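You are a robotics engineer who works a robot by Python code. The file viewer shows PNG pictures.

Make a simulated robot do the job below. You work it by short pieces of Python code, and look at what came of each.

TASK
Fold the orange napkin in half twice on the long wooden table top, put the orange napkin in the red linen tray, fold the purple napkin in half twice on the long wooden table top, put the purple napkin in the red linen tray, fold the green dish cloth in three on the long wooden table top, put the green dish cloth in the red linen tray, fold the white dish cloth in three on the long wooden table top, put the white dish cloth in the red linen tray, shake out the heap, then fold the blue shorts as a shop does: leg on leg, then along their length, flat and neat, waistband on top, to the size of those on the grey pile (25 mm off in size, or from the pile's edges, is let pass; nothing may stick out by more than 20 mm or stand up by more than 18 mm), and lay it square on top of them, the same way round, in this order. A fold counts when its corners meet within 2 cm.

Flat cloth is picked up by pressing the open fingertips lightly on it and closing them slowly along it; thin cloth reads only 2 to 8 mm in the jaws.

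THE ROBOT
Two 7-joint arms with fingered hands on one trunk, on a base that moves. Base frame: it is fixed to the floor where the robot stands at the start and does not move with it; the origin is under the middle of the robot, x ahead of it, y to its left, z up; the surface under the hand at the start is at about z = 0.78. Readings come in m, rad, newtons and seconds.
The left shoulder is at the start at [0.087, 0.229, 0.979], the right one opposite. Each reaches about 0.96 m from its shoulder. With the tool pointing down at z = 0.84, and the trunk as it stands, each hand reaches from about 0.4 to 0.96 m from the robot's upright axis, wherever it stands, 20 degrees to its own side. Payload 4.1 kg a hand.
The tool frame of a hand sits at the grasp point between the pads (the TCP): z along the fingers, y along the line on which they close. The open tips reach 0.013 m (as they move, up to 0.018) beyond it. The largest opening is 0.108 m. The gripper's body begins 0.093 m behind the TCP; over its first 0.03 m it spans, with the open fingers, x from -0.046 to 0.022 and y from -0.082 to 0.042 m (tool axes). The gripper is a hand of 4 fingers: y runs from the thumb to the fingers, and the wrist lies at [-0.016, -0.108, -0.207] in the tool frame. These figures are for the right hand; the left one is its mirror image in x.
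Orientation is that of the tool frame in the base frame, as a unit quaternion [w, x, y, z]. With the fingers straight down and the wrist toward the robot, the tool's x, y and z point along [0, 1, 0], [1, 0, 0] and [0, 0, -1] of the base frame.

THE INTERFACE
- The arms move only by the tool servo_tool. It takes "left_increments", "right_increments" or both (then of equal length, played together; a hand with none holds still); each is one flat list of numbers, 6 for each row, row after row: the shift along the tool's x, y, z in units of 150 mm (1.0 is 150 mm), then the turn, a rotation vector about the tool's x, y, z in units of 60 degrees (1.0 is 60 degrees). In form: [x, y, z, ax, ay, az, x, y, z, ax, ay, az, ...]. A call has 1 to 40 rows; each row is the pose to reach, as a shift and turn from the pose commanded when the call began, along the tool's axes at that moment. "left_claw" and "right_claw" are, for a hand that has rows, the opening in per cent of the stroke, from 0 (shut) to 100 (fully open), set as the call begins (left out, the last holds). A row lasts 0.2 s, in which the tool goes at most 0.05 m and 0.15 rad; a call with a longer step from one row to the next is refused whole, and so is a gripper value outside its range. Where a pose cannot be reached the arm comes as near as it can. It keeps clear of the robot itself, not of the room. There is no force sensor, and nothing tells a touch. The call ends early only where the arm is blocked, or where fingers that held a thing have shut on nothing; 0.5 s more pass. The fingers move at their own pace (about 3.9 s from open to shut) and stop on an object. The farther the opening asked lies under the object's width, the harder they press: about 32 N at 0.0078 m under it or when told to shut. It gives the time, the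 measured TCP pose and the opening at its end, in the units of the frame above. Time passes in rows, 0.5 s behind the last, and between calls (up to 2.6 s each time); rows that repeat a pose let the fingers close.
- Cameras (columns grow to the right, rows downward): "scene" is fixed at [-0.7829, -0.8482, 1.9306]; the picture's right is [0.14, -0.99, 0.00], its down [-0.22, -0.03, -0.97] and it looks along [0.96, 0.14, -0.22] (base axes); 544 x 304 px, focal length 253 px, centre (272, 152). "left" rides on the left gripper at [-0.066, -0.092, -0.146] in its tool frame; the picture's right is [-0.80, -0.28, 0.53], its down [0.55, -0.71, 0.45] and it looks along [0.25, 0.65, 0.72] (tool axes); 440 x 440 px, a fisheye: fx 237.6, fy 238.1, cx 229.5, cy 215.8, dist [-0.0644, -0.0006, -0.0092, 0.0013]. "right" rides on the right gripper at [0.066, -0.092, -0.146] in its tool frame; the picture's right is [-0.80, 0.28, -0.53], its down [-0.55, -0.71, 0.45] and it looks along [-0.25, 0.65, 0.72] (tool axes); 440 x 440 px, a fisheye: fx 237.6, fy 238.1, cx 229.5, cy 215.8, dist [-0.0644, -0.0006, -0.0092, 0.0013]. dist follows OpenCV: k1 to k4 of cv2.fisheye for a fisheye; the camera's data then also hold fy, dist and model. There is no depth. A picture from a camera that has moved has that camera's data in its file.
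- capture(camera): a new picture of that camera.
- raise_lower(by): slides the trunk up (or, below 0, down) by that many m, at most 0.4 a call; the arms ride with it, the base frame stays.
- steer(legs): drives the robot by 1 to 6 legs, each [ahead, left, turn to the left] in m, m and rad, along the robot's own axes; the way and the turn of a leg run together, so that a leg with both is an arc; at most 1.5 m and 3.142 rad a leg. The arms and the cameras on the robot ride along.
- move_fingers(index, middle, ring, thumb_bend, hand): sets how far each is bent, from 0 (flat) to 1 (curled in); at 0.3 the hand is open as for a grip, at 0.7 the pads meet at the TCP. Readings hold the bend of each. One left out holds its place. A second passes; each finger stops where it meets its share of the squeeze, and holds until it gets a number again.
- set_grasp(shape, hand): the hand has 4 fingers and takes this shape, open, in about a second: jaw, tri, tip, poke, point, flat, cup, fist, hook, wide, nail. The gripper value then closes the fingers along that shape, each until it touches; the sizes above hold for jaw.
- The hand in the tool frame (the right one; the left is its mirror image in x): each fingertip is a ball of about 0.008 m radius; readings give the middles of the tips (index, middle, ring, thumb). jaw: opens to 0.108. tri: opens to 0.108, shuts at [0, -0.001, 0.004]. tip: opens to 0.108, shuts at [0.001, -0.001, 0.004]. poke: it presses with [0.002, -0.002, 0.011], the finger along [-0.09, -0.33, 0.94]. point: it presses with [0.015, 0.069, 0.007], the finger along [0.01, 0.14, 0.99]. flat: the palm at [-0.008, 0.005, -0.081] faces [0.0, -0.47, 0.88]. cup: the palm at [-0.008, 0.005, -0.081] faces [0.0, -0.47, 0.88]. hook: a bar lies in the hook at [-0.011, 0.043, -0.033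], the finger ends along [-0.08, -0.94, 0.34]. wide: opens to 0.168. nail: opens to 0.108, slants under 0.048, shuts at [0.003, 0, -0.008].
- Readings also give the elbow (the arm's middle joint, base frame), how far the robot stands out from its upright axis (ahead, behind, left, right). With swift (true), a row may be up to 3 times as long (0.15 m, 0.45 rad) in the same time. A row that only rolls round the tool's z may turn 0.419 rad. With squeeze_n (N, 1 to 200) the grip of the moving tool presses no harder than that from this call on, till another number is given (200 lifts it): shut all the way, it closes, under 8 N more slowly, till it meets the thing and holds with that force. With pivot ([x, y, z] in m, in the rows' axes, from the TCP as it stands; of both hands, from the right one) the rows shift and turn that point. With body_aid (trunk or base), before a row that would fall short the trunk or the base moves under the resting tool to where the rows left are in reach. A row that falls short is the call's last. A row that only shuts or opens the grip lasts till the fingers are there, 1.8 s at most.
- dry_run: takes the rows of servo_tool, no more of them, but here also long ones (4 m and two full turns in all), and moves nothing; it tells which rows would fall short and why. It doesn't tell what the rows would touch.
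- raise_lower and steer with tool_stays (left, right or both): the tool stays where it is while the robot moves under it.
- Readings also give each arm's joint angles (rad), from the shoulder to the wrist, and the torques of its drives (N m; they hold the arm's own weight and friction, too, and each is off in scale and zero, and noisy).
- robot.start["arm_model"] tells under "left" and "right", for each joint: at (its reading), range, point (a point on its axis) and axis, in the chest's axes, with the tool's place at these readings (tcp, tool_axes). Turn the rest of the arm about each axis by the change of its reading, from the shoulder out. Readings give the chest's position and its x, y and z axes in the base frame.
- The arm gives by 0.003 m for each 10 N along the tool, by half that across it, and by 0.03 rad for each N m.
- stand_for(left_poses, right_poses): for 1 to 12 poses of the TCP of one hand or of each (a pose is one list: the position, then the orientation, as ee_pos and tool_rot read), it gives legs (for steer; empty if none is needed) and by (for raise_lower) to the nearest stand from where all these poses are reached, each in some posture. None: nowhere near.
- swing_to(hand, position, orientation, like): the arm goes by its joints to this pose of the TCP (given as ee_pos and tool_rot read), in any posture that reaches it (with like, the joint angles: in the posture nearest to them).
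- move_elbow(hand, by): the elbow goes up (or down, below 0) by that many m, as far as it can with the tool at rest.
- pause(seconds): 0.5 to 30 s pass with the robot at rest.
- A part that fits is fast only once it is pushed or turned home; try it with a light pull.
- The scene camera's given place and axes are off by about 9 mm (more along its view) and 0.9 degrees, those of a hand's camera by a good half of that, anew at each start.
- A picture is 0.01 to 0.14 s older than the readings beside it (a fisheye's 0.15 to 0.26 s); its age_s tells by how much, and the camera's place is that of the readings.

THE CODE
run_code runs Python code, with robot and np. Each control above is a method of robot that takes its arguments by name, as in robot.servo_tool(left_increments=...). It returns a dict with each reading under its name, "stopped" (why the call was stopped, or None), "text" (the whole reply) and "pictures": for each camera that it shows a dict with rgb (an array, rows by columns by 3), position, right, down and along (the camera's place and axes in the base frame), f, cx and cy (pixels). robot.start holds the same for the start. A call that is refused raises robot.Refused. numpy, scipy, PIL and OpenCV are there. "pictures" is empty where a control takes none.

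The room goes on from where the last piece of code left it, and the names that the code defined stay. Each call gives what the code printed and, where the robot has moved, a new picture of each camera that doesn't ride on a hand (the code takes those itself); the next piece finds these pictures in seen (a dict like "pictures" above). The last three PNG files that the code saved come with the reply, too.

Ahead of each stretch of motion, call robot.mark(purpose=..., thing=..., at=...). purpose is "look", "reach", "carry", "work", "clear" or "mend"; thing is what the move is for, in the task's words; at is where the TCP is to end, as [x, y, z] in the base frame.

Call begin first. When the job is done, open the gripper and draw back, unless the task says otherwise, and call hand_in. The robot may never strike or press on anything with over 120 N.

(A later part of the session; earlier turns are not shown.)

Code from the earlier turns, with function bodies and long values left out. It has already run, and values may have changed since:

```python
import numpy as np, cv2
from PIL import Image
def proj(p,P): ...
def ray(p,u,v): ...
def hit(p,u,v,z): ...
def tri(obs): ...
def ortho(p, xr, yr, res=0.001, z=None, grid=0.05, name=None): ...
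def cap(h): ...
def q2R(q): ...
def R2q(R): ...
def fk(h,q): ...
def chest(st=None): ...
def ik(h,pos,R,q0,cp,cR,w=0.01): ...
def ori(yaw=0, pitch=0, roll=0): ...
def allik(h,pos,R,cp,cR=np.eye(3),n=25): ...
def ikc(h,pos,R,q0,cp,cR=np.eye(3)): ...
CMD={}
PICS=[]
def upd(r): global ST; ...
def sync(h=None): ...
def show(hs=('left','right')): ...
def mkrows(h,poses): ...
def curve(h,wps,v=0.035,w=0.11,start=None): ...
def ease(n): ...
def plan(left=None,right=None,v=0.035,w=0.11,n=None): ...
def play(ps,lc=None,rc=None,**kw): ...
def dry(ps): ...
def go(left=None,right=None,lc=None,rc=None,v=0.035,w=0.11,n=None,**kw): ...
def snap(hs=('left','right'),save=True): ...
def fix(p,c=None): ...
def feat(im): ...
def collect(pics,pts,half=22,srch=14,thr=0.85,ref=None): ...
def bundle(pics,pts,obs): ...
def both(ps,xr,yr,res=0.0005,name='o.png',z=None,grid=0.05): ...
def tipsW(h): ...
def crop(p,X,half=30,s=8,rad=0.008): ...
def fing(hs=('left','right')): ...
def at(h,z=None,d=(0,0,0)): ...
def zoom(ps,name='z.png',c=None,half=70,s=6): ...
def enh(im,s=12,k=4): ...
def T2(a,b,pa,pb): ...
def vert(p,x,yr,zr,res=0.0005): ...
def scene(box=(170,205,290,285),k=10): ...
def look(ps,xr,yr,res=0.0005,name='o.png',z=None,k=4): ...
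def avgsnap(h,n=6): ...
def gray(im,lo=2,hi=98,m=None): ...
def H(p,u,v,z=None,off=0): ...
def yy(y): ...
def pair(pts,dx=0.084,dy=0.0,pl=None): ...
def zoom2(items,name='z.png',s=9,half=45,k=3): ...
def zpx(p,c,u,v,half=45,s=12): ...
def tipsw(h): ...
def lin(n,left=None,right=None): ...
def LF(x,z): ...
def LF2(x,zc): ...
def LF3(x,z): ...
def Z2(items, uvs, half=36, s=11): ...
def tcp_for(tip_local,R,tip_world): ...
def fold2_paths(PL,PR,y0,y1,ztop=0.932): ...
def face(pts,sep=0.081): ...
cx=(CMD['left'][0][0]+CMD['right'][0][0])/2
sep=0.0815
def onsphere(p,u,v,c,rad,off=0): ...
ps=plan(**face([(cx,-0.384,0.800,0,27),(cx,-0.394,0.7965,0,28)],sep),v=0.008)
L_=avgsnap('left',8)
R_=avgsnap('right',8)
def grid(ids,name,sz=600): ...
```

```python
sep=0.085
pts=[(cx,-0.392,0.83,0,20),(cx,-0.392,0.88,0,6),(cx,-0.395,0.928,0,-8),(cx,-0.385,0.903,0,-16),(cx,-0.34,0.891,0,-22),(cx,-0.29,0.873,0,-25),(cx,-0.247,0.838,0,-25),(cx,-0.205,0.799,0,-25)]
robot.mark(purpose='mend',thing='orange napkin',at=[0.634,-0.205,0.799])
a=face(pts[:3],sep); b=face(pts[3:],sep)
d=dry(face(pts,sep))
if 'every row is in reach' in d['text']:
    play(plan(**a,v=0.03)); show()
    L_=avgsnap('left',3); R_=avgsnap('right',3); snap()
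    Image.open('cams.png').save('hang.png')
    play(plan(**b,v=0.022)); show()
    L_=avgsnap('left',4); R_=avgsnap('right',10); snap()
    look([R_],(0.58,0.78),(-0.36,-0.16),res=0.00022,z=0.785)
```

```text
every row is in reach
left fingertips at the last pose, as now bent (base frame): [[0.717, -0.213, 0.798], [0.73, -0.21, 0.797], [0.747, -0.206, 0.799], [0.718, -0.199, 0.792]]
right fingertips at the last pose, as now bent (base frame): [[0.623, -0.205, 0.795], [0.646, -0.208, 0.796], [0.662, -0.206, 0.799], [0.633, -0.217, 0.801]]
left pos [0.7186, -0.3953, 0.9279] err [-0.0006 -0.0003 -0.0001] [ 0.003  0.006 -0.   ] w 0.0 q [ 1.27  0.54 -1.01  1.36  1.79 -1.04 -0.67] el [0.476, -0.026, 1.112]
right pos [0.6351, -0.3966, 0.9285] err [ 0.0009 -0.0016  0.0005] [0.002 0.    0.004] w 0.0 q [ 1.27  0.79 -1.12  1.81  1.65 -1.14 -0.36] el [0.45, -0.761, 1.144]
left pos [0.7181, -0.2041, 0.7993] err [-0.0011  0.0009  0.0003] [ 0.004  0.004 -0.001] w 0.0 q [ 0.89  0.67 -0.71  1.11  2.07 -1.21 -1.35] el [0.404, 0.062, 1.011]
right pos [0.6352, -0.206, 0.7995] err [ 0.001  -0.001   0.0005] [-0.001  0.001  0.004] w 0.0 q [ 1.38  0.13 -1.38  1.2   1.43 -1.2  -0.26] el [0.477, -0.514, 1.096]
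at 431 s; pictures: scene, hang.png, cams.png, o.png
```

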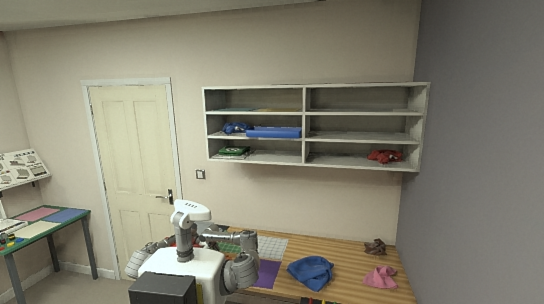

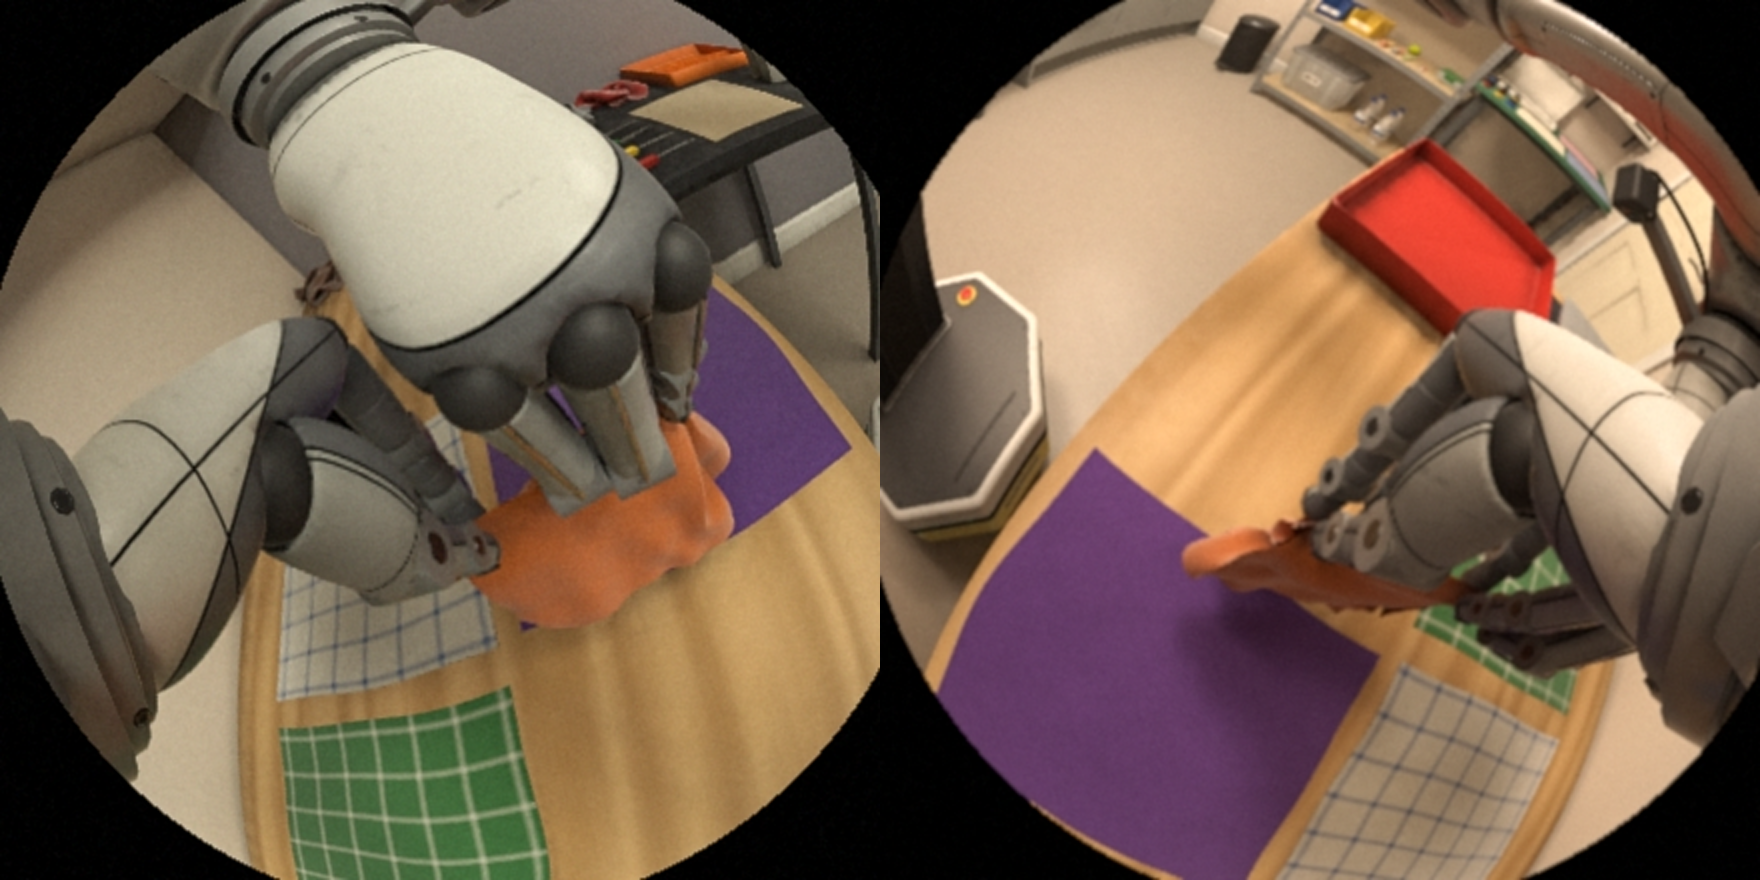

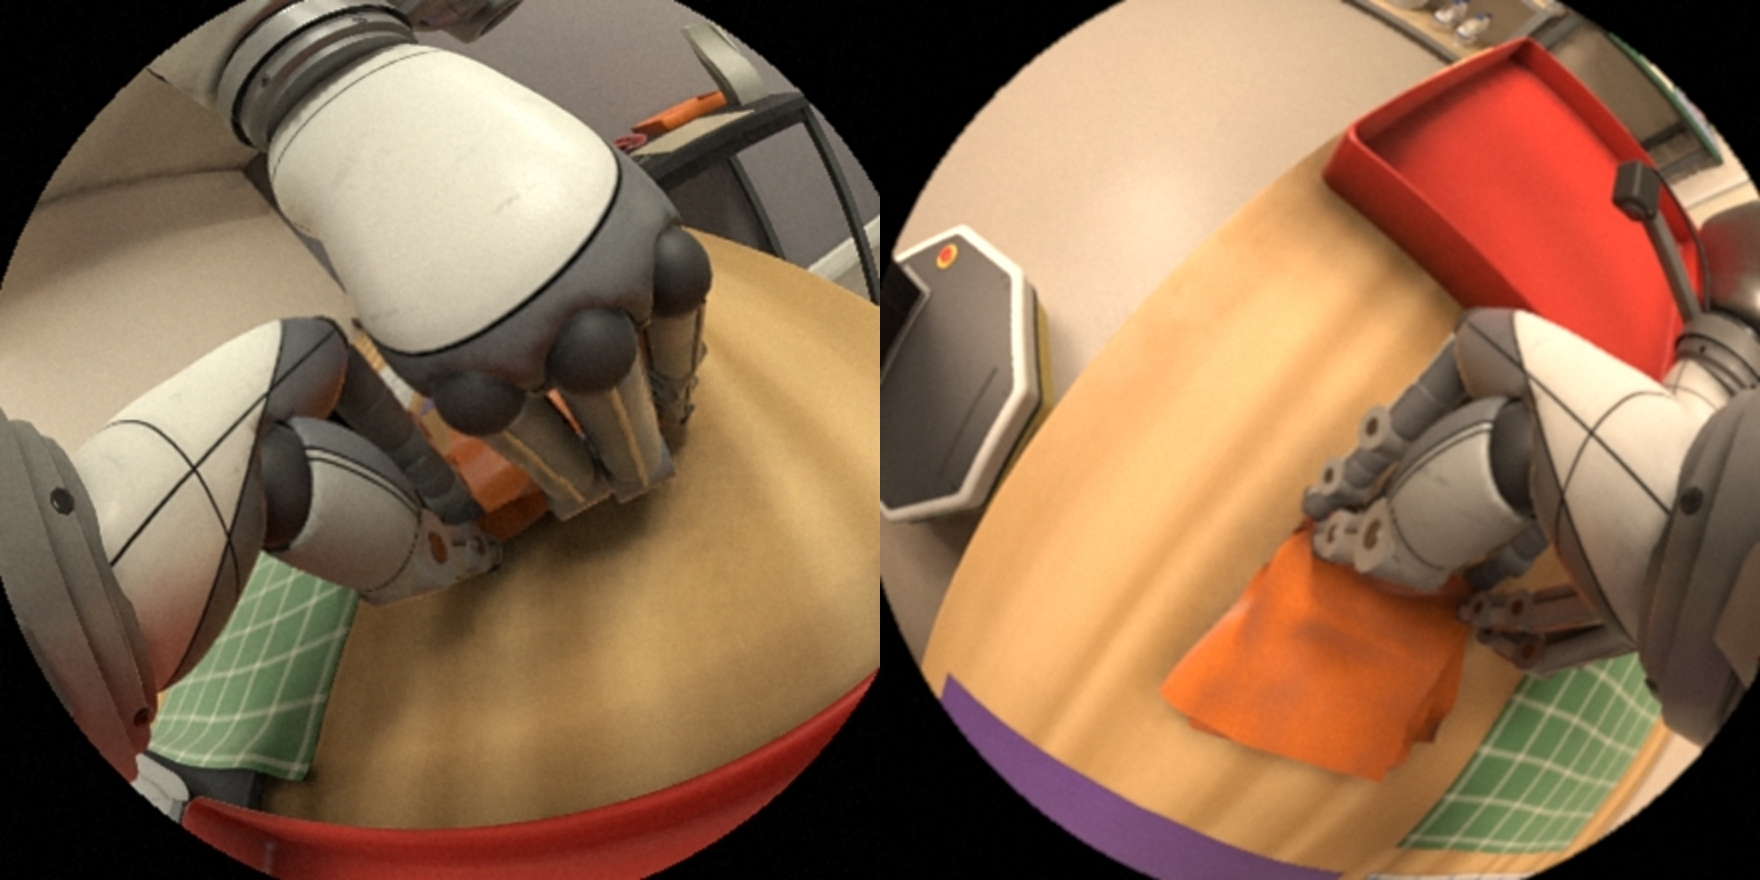

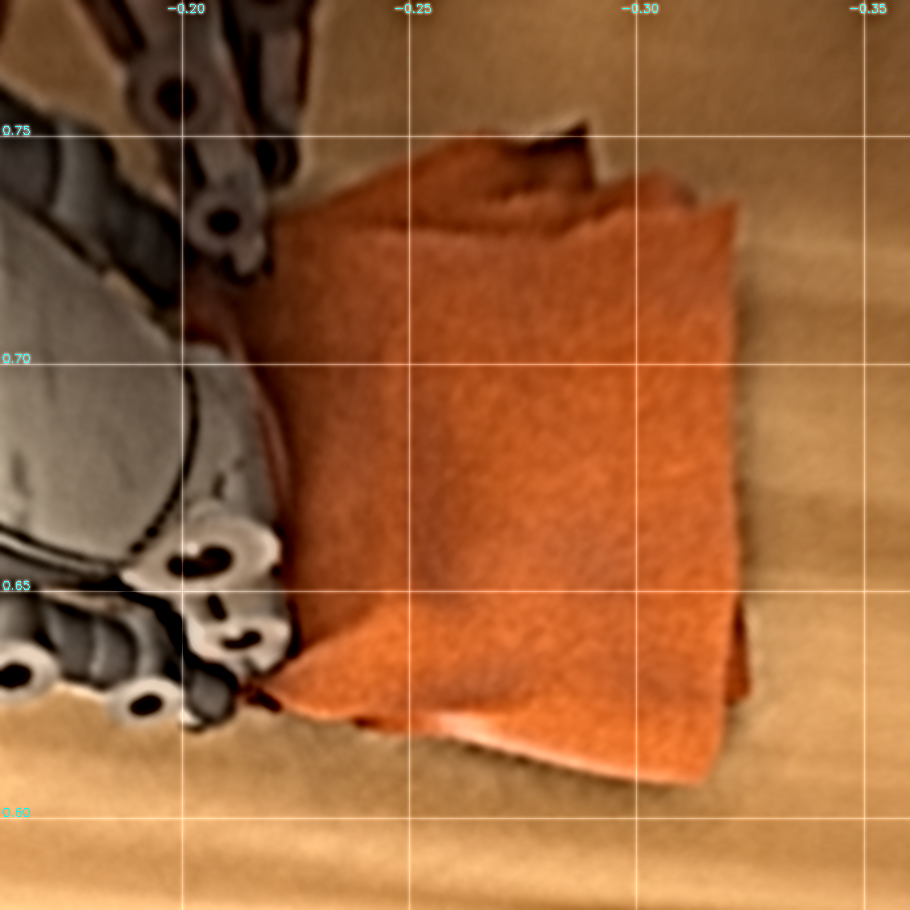

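```python
R_prev=R_
robot.mark(purpose='mend',thing='orange napkin',at=[0.755,-0.30,0.80])
p0,R0=CMD['right']
a={'right':[(p0+np.array([0,0,dz]),R0) for dz in (0.0,0.001,0.003,0.006,0.010,0.018)]}
play(a,rc=28,squeeze_n=200); show()
ps=plan(right=[([0.632,-0.225,0.845],ori(90,-15)),([0.65,-0.31,0.86],ori(88,5)),([0.745,-0.365,0.85],ori(85,25))],v=0.03)
d=dry(ps)
if 'every row is in reach' in d['text']:
    play(ps); show(); fing()
    L_=avgsnap('left',3); R_=avgsnap('right',10); snap()
    it=[(R_prev,[0.735,-0.295,0.79]),(R_,[0.735,-0.295,0.79])]
    zoom2(it,half=36,s=11,k=4)
```

```text
left pos [0.7187, -0.2034, 0.7992] err [-0.0005  0.0016  0.0002] [0.004 0.002 0.002] w 0.0 q [ 0.89  0.67 -0.71  1.11  2.07 -1.21 -1.35] el [0.404, 0.062, 1.011]
right pos [0.6351, -0.2056, 0.8167] err [ 0.0009 -0.0006 -0.0003] [0.001 0.    0.002] w 0.0313 q [ 1.4   0.15 -1.36  1.23  1.44 -1.22 -0.24] el [0.48, -0.518, 1.105]
every row is in reach
right fingertips at the last pose, as now bent (base frame): [[0.738, -0.342, 0.856], [0.756, -0.344, 0.856], [0.775, -0.347, 0.859], [0.744, -0.386, 0.838]]
left pos [0.7187, -0.2037, 0.7993] err [-0.0005  0.0013  0.0003] [0.007 0.002 0.002] w 0.0 q [ 0.89  0.68 -0.73  1.11  2.09 -1.2  -1.36] el [0.404, 0.063, 1.014]
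right pos [0.7449, -0.3655, 0.8506] err [-0.0001 -0.0005  0.0006] [ 0.002  0.001 -0.001] w 0.0313 q [ 1.    0.55 -0.81  1.23  1.93 -0.96 -1.04] el [0.437, -0.712, 1.027]
left w 0.0 bend [0.68, 0.71, 0.71, 0.7] tips [[-0.002, 0.0076, 0.0051], [0.0106, 0.0038, 0.0039], [0.0273, 0.0011, 0.0012], [-0.0013, -0.0077, 0.0043]] tq [24.41, 8.39, 7.89, 4.78, 0.52, 0.12, 0.04]
right w 0.0313 bend [0.58, 0.59, 0.59, 0.58] tips [[0.009, 0.0235, 0.004], [-0.0081, 0.0232, 0.0035], [-0.028, 0.0238, 0.0008], [-0.0009, -0.0238, 0.0031]] tq [30.35, 6.48, 9.68, 8.84, 0.17, 0.2, -0.01]
at 435 s; pictures: scene, cams.png, z.png
```

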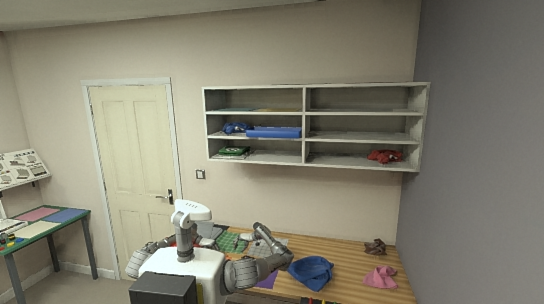

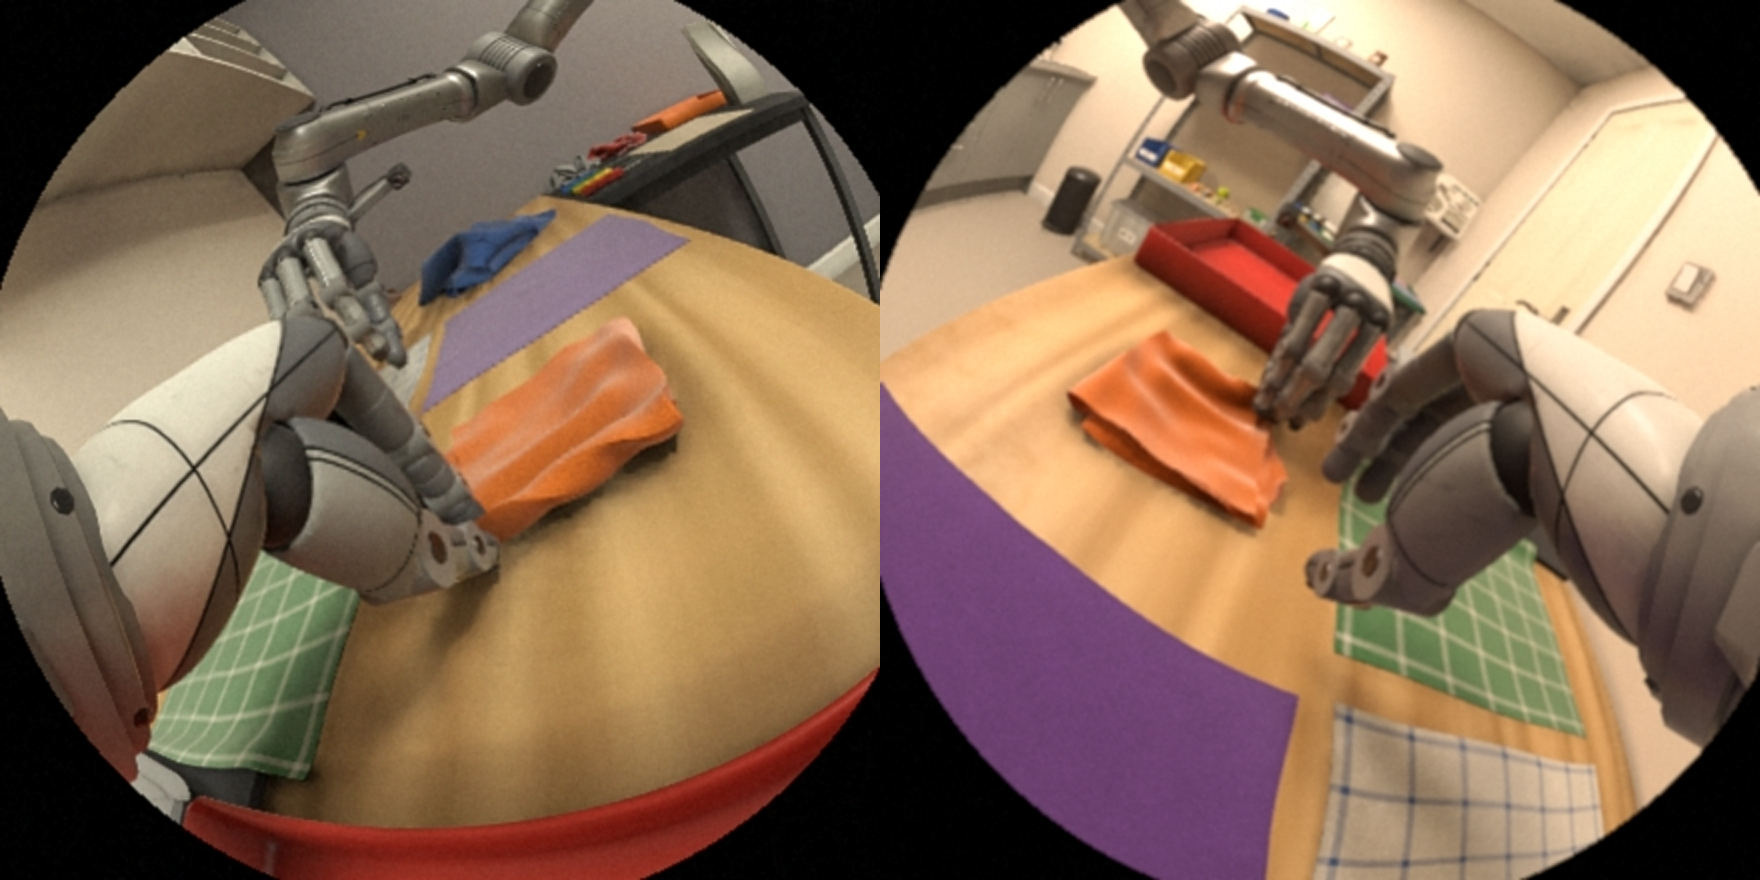

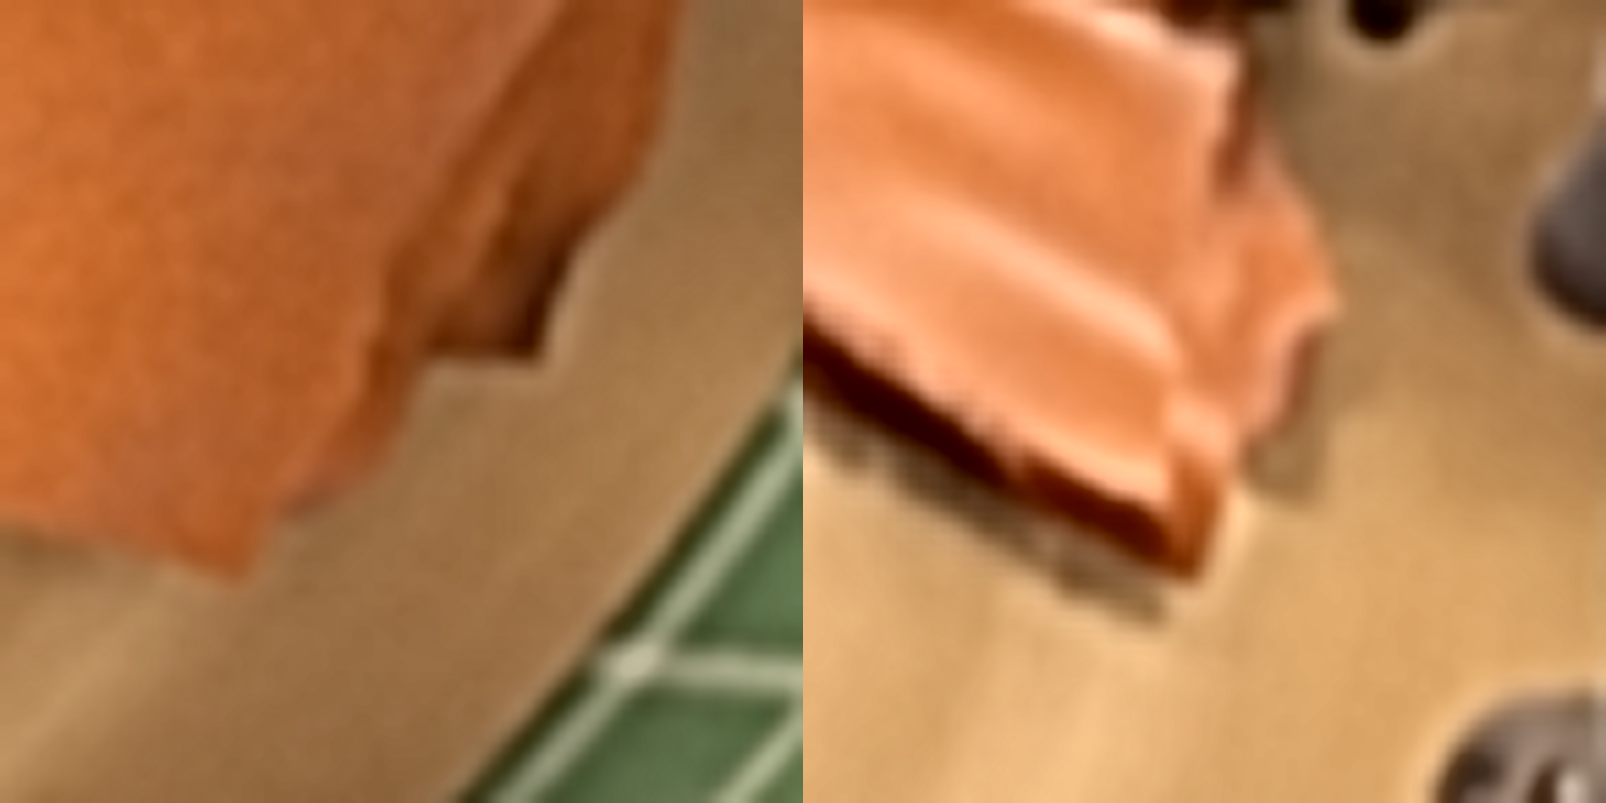

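```python
print('O2');Z2(it,[(542,360),(1337,310)])
print('A');Z2(it,[(245,580),(1162,500)])
print('A alt');Z2(it,[(245,580),(1192,582)])
print('B');Z2(it,[(285,520),(1192,582)])
print('B hump');Z2(it,[(385,455),(1228,420)])
print('O2 kink');Z2(it,[(642,180),(1300,200)])
zoom2([(R_,[0.675,-0.28,0.79])],half=62,s=10,k=4)
look([R_],(0.58,0.78),(-0.36,-0.16),res=0.00022,z=0.79)
```

```text
O2
[ 0.7422 -0.2841  0.7996] [0.0022 0.0022]
A
[ 0.73   -0.3181  0.7931] [0.0008 0.0008]
A alt
[ 0.7362 -0.3209  0.7872] [0.0017 0.0017]
B
[ 0.7391 -0.3145  0.7824] [0.001 0.001]
B hump
[ 0.736  -0.3004  0.7927] [0.0008 0.0008]
O2 kink
[ 0.7387 -0.2638  0.7987] [0.0002 0.0002]
at 435 s; pictures: z.png, o.png
```

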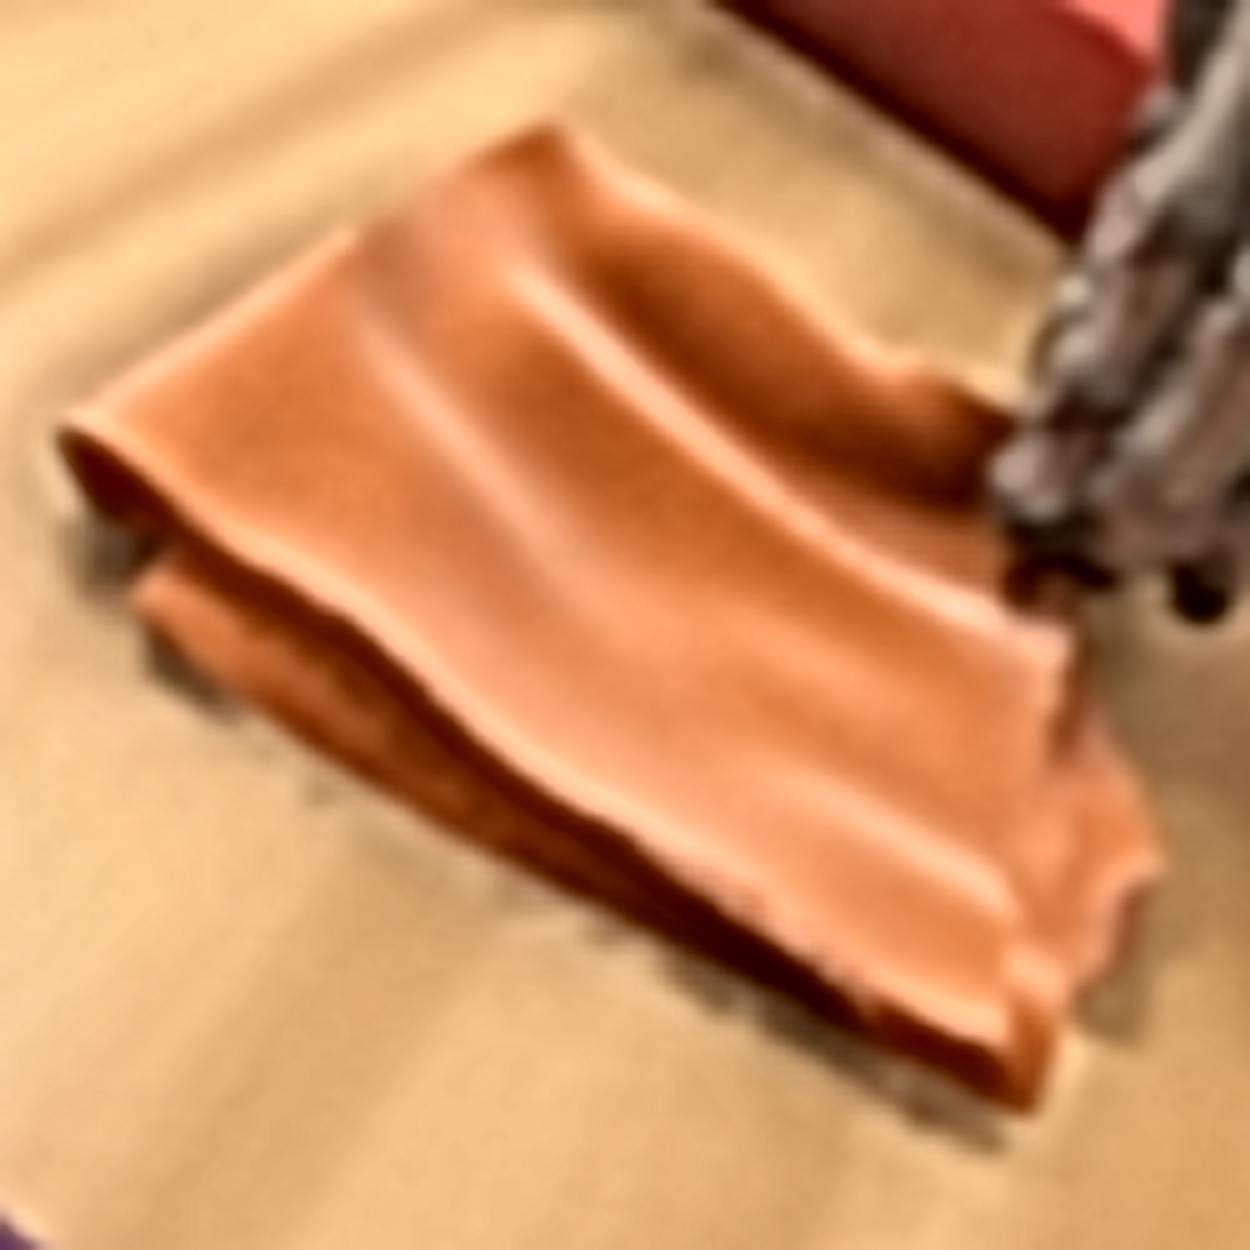

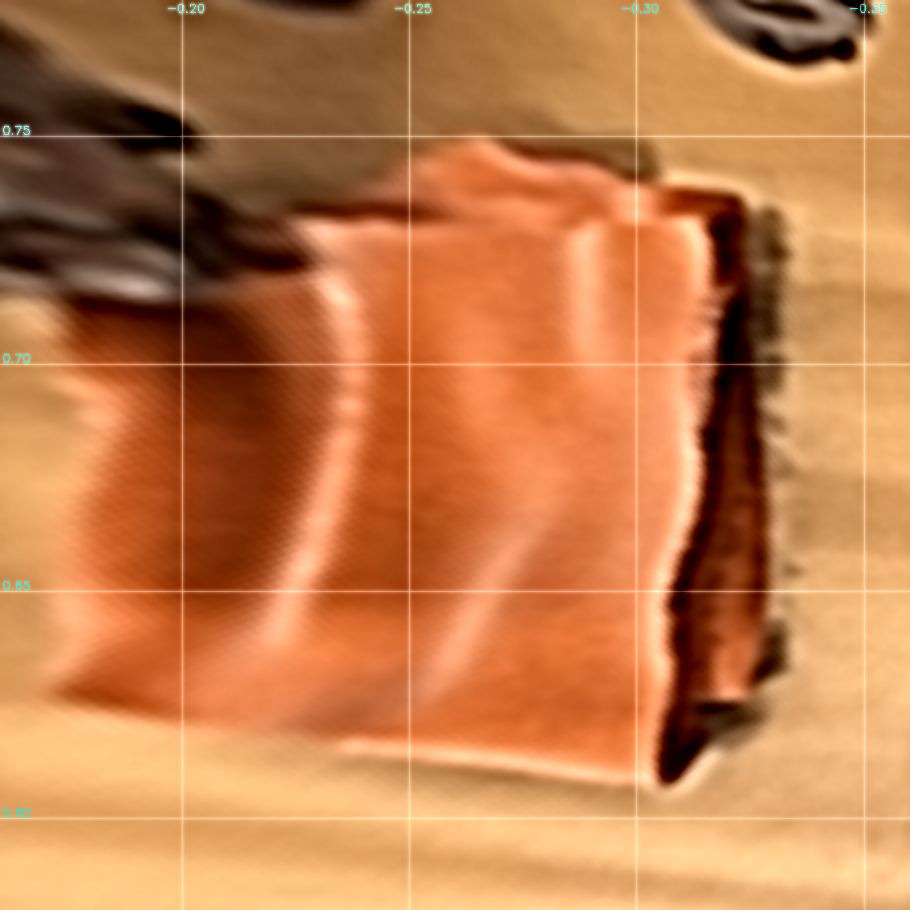

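```python
idxR=[0.009,0.008,0.004]; midR=[-0.01,0.008,0.004]
rl=12 if ori(90,0,12).apply(midR)[2]>ori(90,0,12).apply(idxR)[2] else -12
Rn=ori(90,-2,rl); print(rl,[np.round(Rn.apply(t)-Rn.apply(idxR),4) for t in (midR,[-0.028,0.008,0],[0.001,-0.009,0.003])])
tp=lambda w,R=Rn: (tcp_for(idxR,R,w),R)
W=[tp([0.756,-0.30,0.835],ori(88,6,rl*0.7)),tp([0.752,-0.274,0.815])]
ps=plan(right=W,v=0.02)
chk={'right':ps['right']+[tp([0.742,-0.276,0.7885]),tp([0.739,-0.304,0.7885])]}
d=dry(chk)
if 'every row is in reach' in d['text']:
    play(ps,rc=0,squeeze_n=20); show(); fing(); print(tipsw('right'))
    L_=avgsnap('left',3); R_=avgsnap('right',6); snap()
```

```text
-12 [array([0.0186, 0.0001, 0.0039]), array([0.0354, 0.0004, 0.0116]), array([ 0.0076, -0.0169,  0.0032])]
every row is in reach
right fingertips at the last pose, as now bent (base frame): [[0.739, -0.29, 0.788], [0.757, -0.29, 0.792], [0.775, -0.289, 0.799], [0.748, -0.337, 0.793]]
left pos [0.7187, -0.2035, 0.7993] err [-0.0005  0.0015  0.0003] [ 0.004  0.004 -0.001] w 0.0 q [ 0.89  0.68 -0.73  1.11  2.09 -1.2  -1.36] el [0.404, 0.063, 1.014]
right pos [0.7601, -0.2822, 0.8212] err [ 0.0001 -0.0004  0.0001] [-0.002 -0.001  0.002] w 0.0 q [ 1.24  0.37 -1.18  1.19  1.48 -0.89 -0.7 ] el [0.477, -0.616, 1.077]
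left w 0.0 bend [0.68, 0.71, 0.71, 0.7] tips [[-0.002, 0.0076, 0.0051], [0.0106, 0.0038, 0.0039], [0.0273, 0.0011, 0.0012], [-0.0013, -0.0077, 0.0043]] tq [24.62, 8.49, 7.46, 5.17, 0.46, 0.21, -0.02]
right w 0.0 bend [0.7, 0.71, 0.71, 0.7] tips [[0.0084, 0.0052, 0.0053], [-0.0091, 0.0039, 0.0046], [-0.0283, 0.0056, 0.0008], [0.0007, -0.0068, 0.0021]] tq [30.53, 5.09, 9.3, 6.38, -1.1, 0.57, -0.03]
[[ 0.753  -0.2773  0.8141]
 [ 0.77   -0.2784  0.8185]
 [ 0.7879 -0.2764  0.8261]
 [ 0.7599 -0.2891  0.8192]]
at 437 s; pictures: scene, cams.png
```

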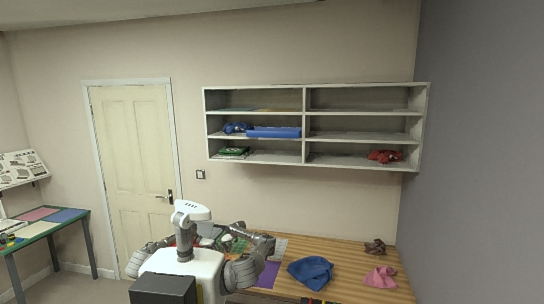

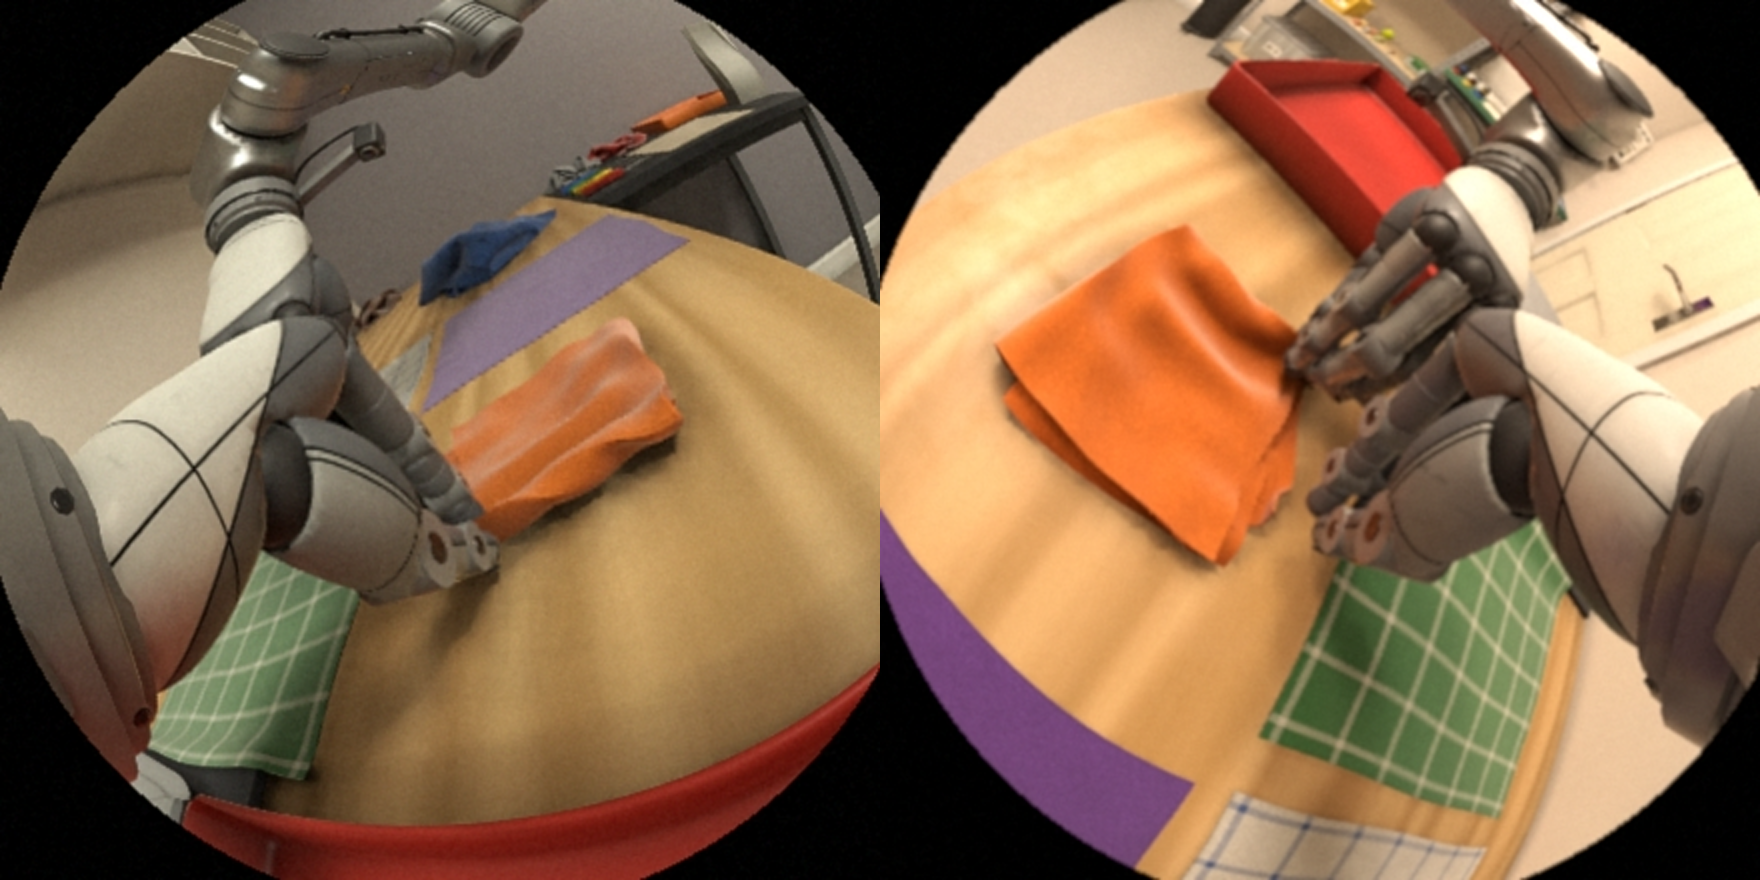

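```python
R_=avgsnap('right',14)
it=[(R_prev,[0.735,-0.295,0.79]),(R_,[0.735,-0.295,0.79])]
zoom2(it,half=36,s=11,k=5)
look([R_],(0.68,0.78),(-0.34,-0.22),res=0.00012,z=0.79)
```

```text
at 437 s; pictures: z.png, o.png
```

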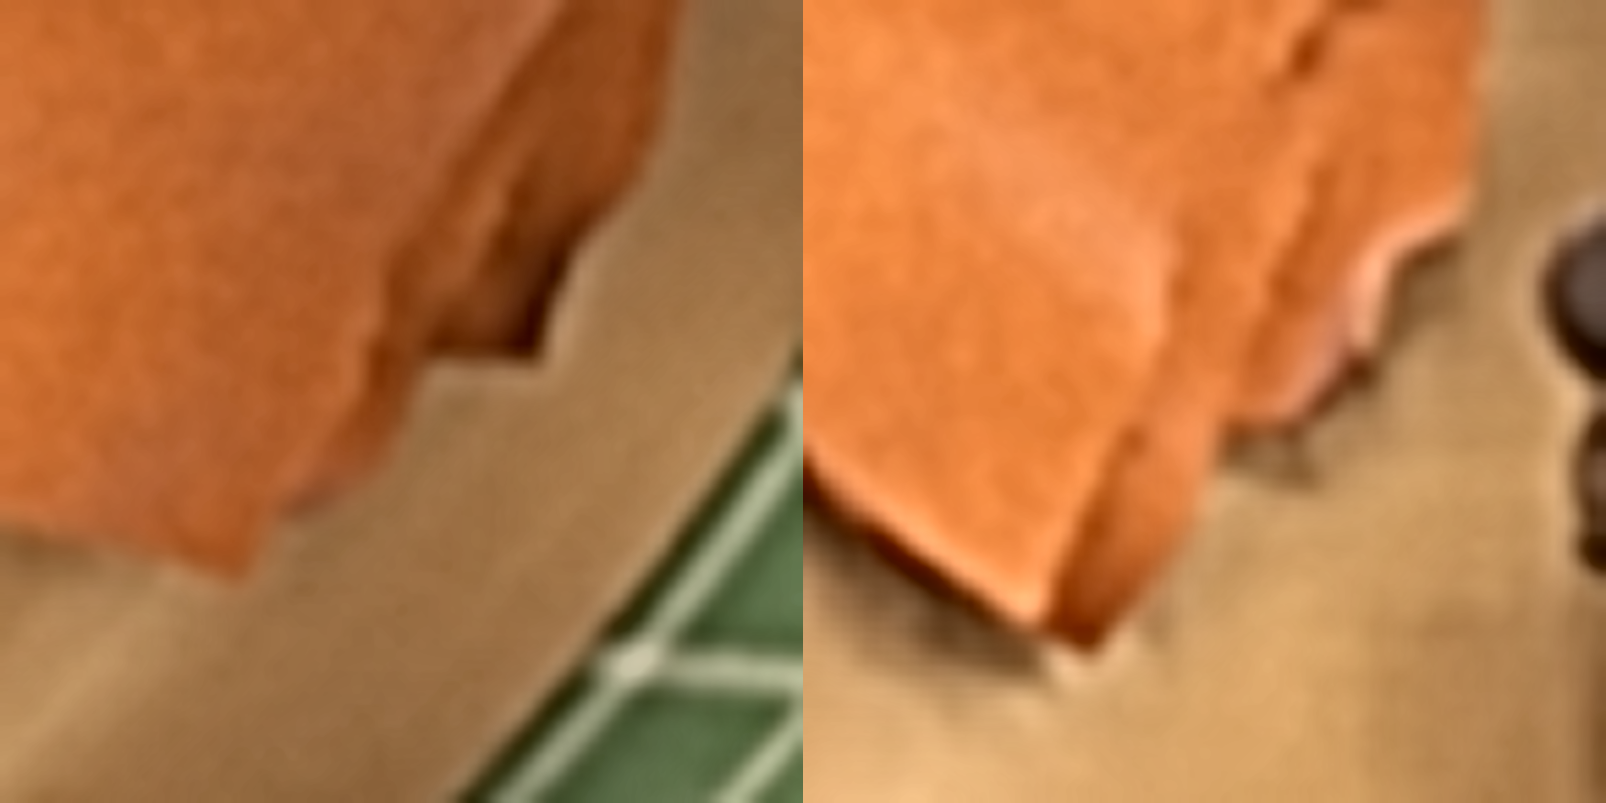

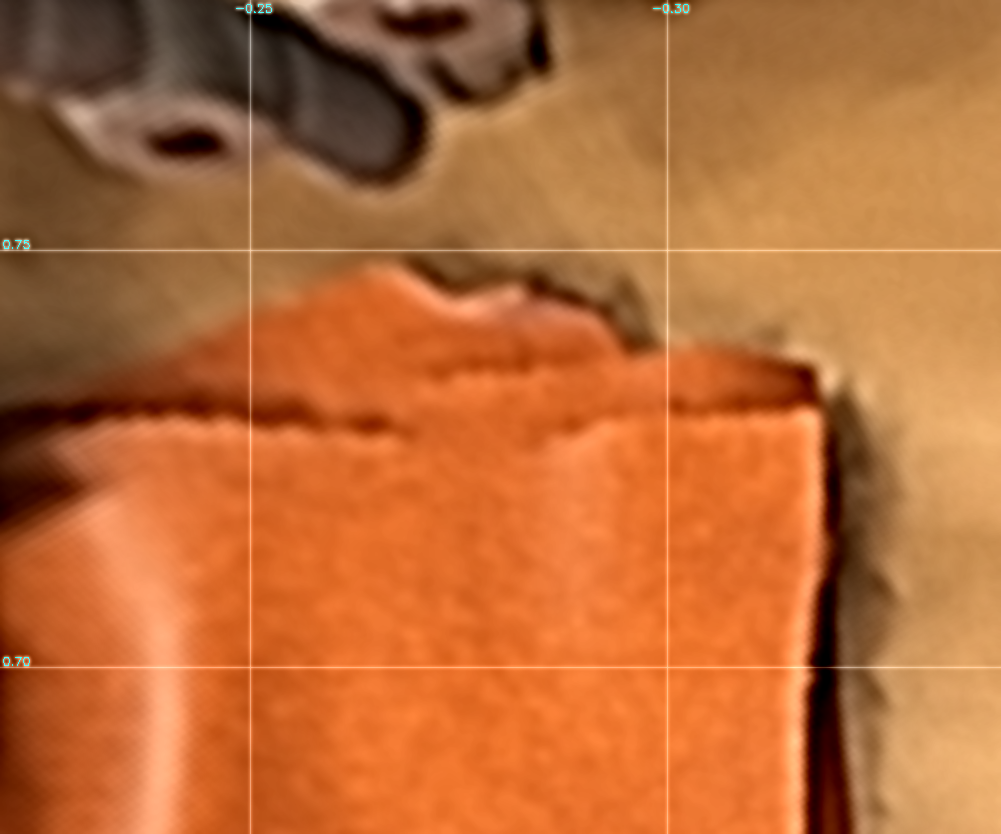

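```python
L_=avgsnap('left',14)
zoom2([(L_,[0.675,-0.215,0.79])],half=62,s=10,k=5)
look([L_],(0.58,0.78),(-0.30,-0.14),res=0.0002,z=0.783)
print(L_['position'],tipsw('left'))
```

```text
[ 0.6546 -0.0579  0.8915] [[ 0.7167 -0.2126  0.798 ]
 [ 0.7293 -0.2086  0.7974]
 [ 0.746  -0.205   0.7986]
 [ 0.7174 -0.1984  0.7921]]
at 437 s; pictures: z.png, o.png
```

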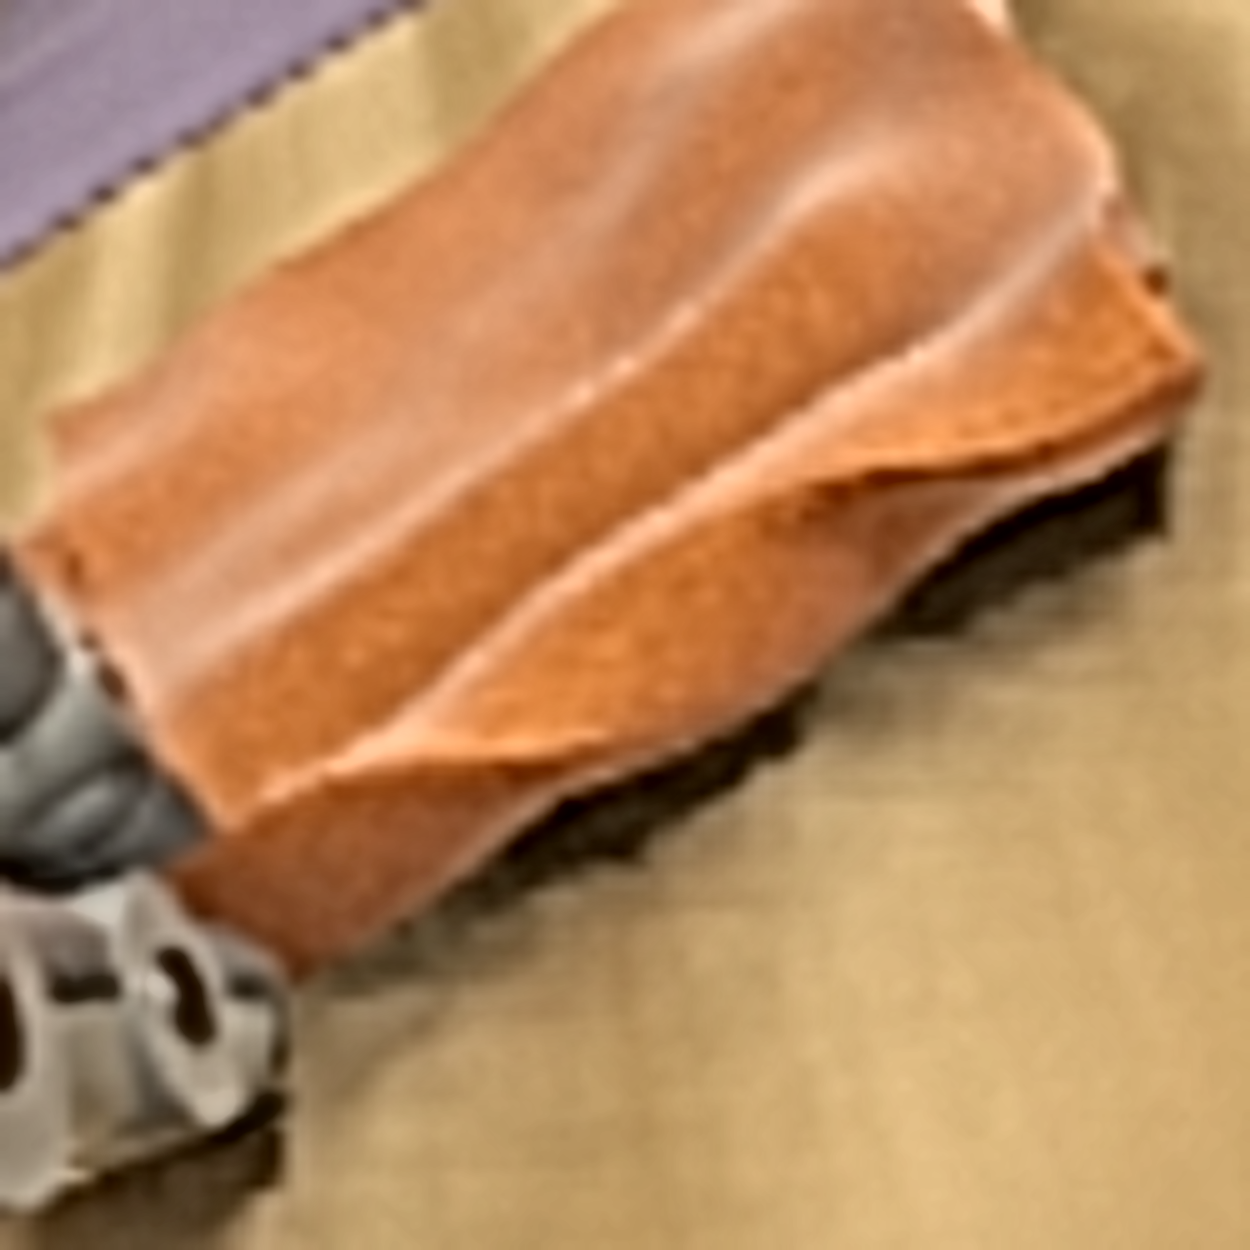

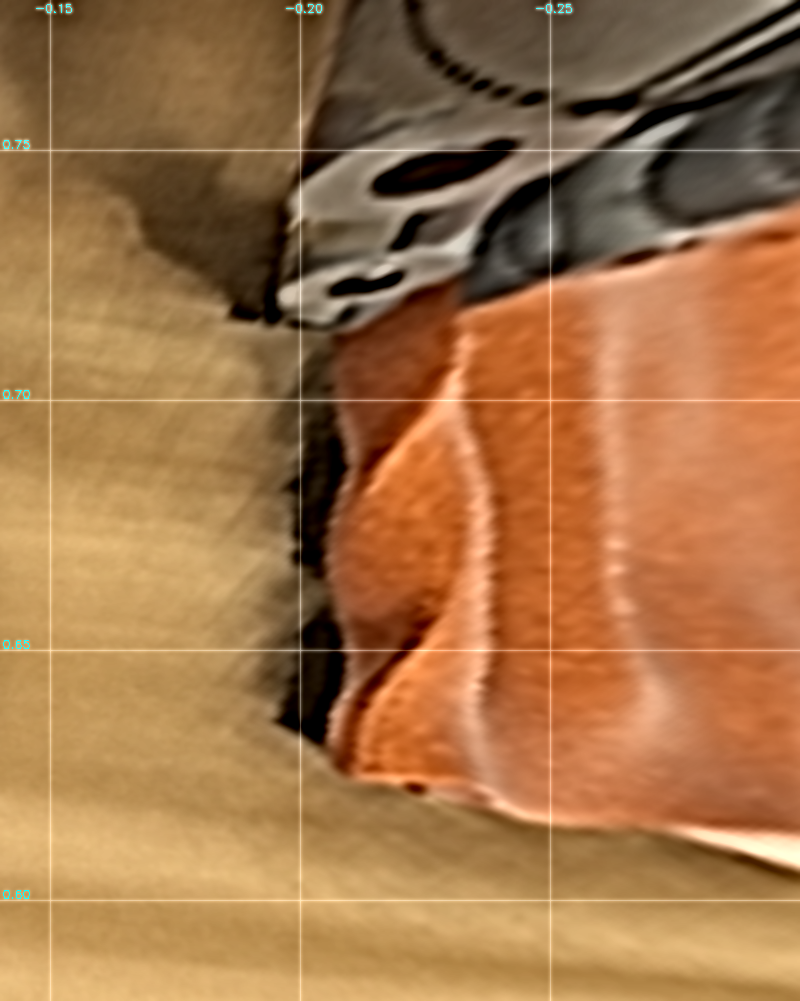

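```python
idxR=[0.0084,0.0052,0.0053]
tp=lambda w,R=Rn: (tcp_for(idxR,R,w),R)
a=plan(right=[tp([0.7475,-0.273,0.80]),tp([0.7425,-0.272,0.7875])],v=0.008)
play(a); print(tipsw('right')[0])
play(lin(5,right=tp([0.7375,-0.297,0.7875]))); show(); print(tipsw('right')[0])
L_=avgsnap('left',3); R_=avgsnap('right',10); snap()
look([R_],(0.58,0.78),(-0.36,-0.16),res=0.00022,z=0.787)
```

```text
[ 0.7464 -0.2725  0.7887]
left pos [0.7186, -0.2034, 0.7992] err [-0.0006  0.0016  0.0002] [ 0.004  0.002 -0.   ] w 0.0 q [ 0.89  0.68 -0.73  1.11  2.09 -1.2  -1.36] el [0.404, 0.063, 1.014]
right pos [0.7445, -0.3023, 0.7951] err [-0.0001 -0.0003  0.0005] [ 0.    -0.001  0.002] w 0.0 q [ 1.19  0.42 -1.22  1.28  1.45 -0.85 -0.67] el [0.47, -0.642, 1.063]
[ 0.7363 -0.2994  0.7885]
at 442 s; pictures: scene, cams.png, o.png
```

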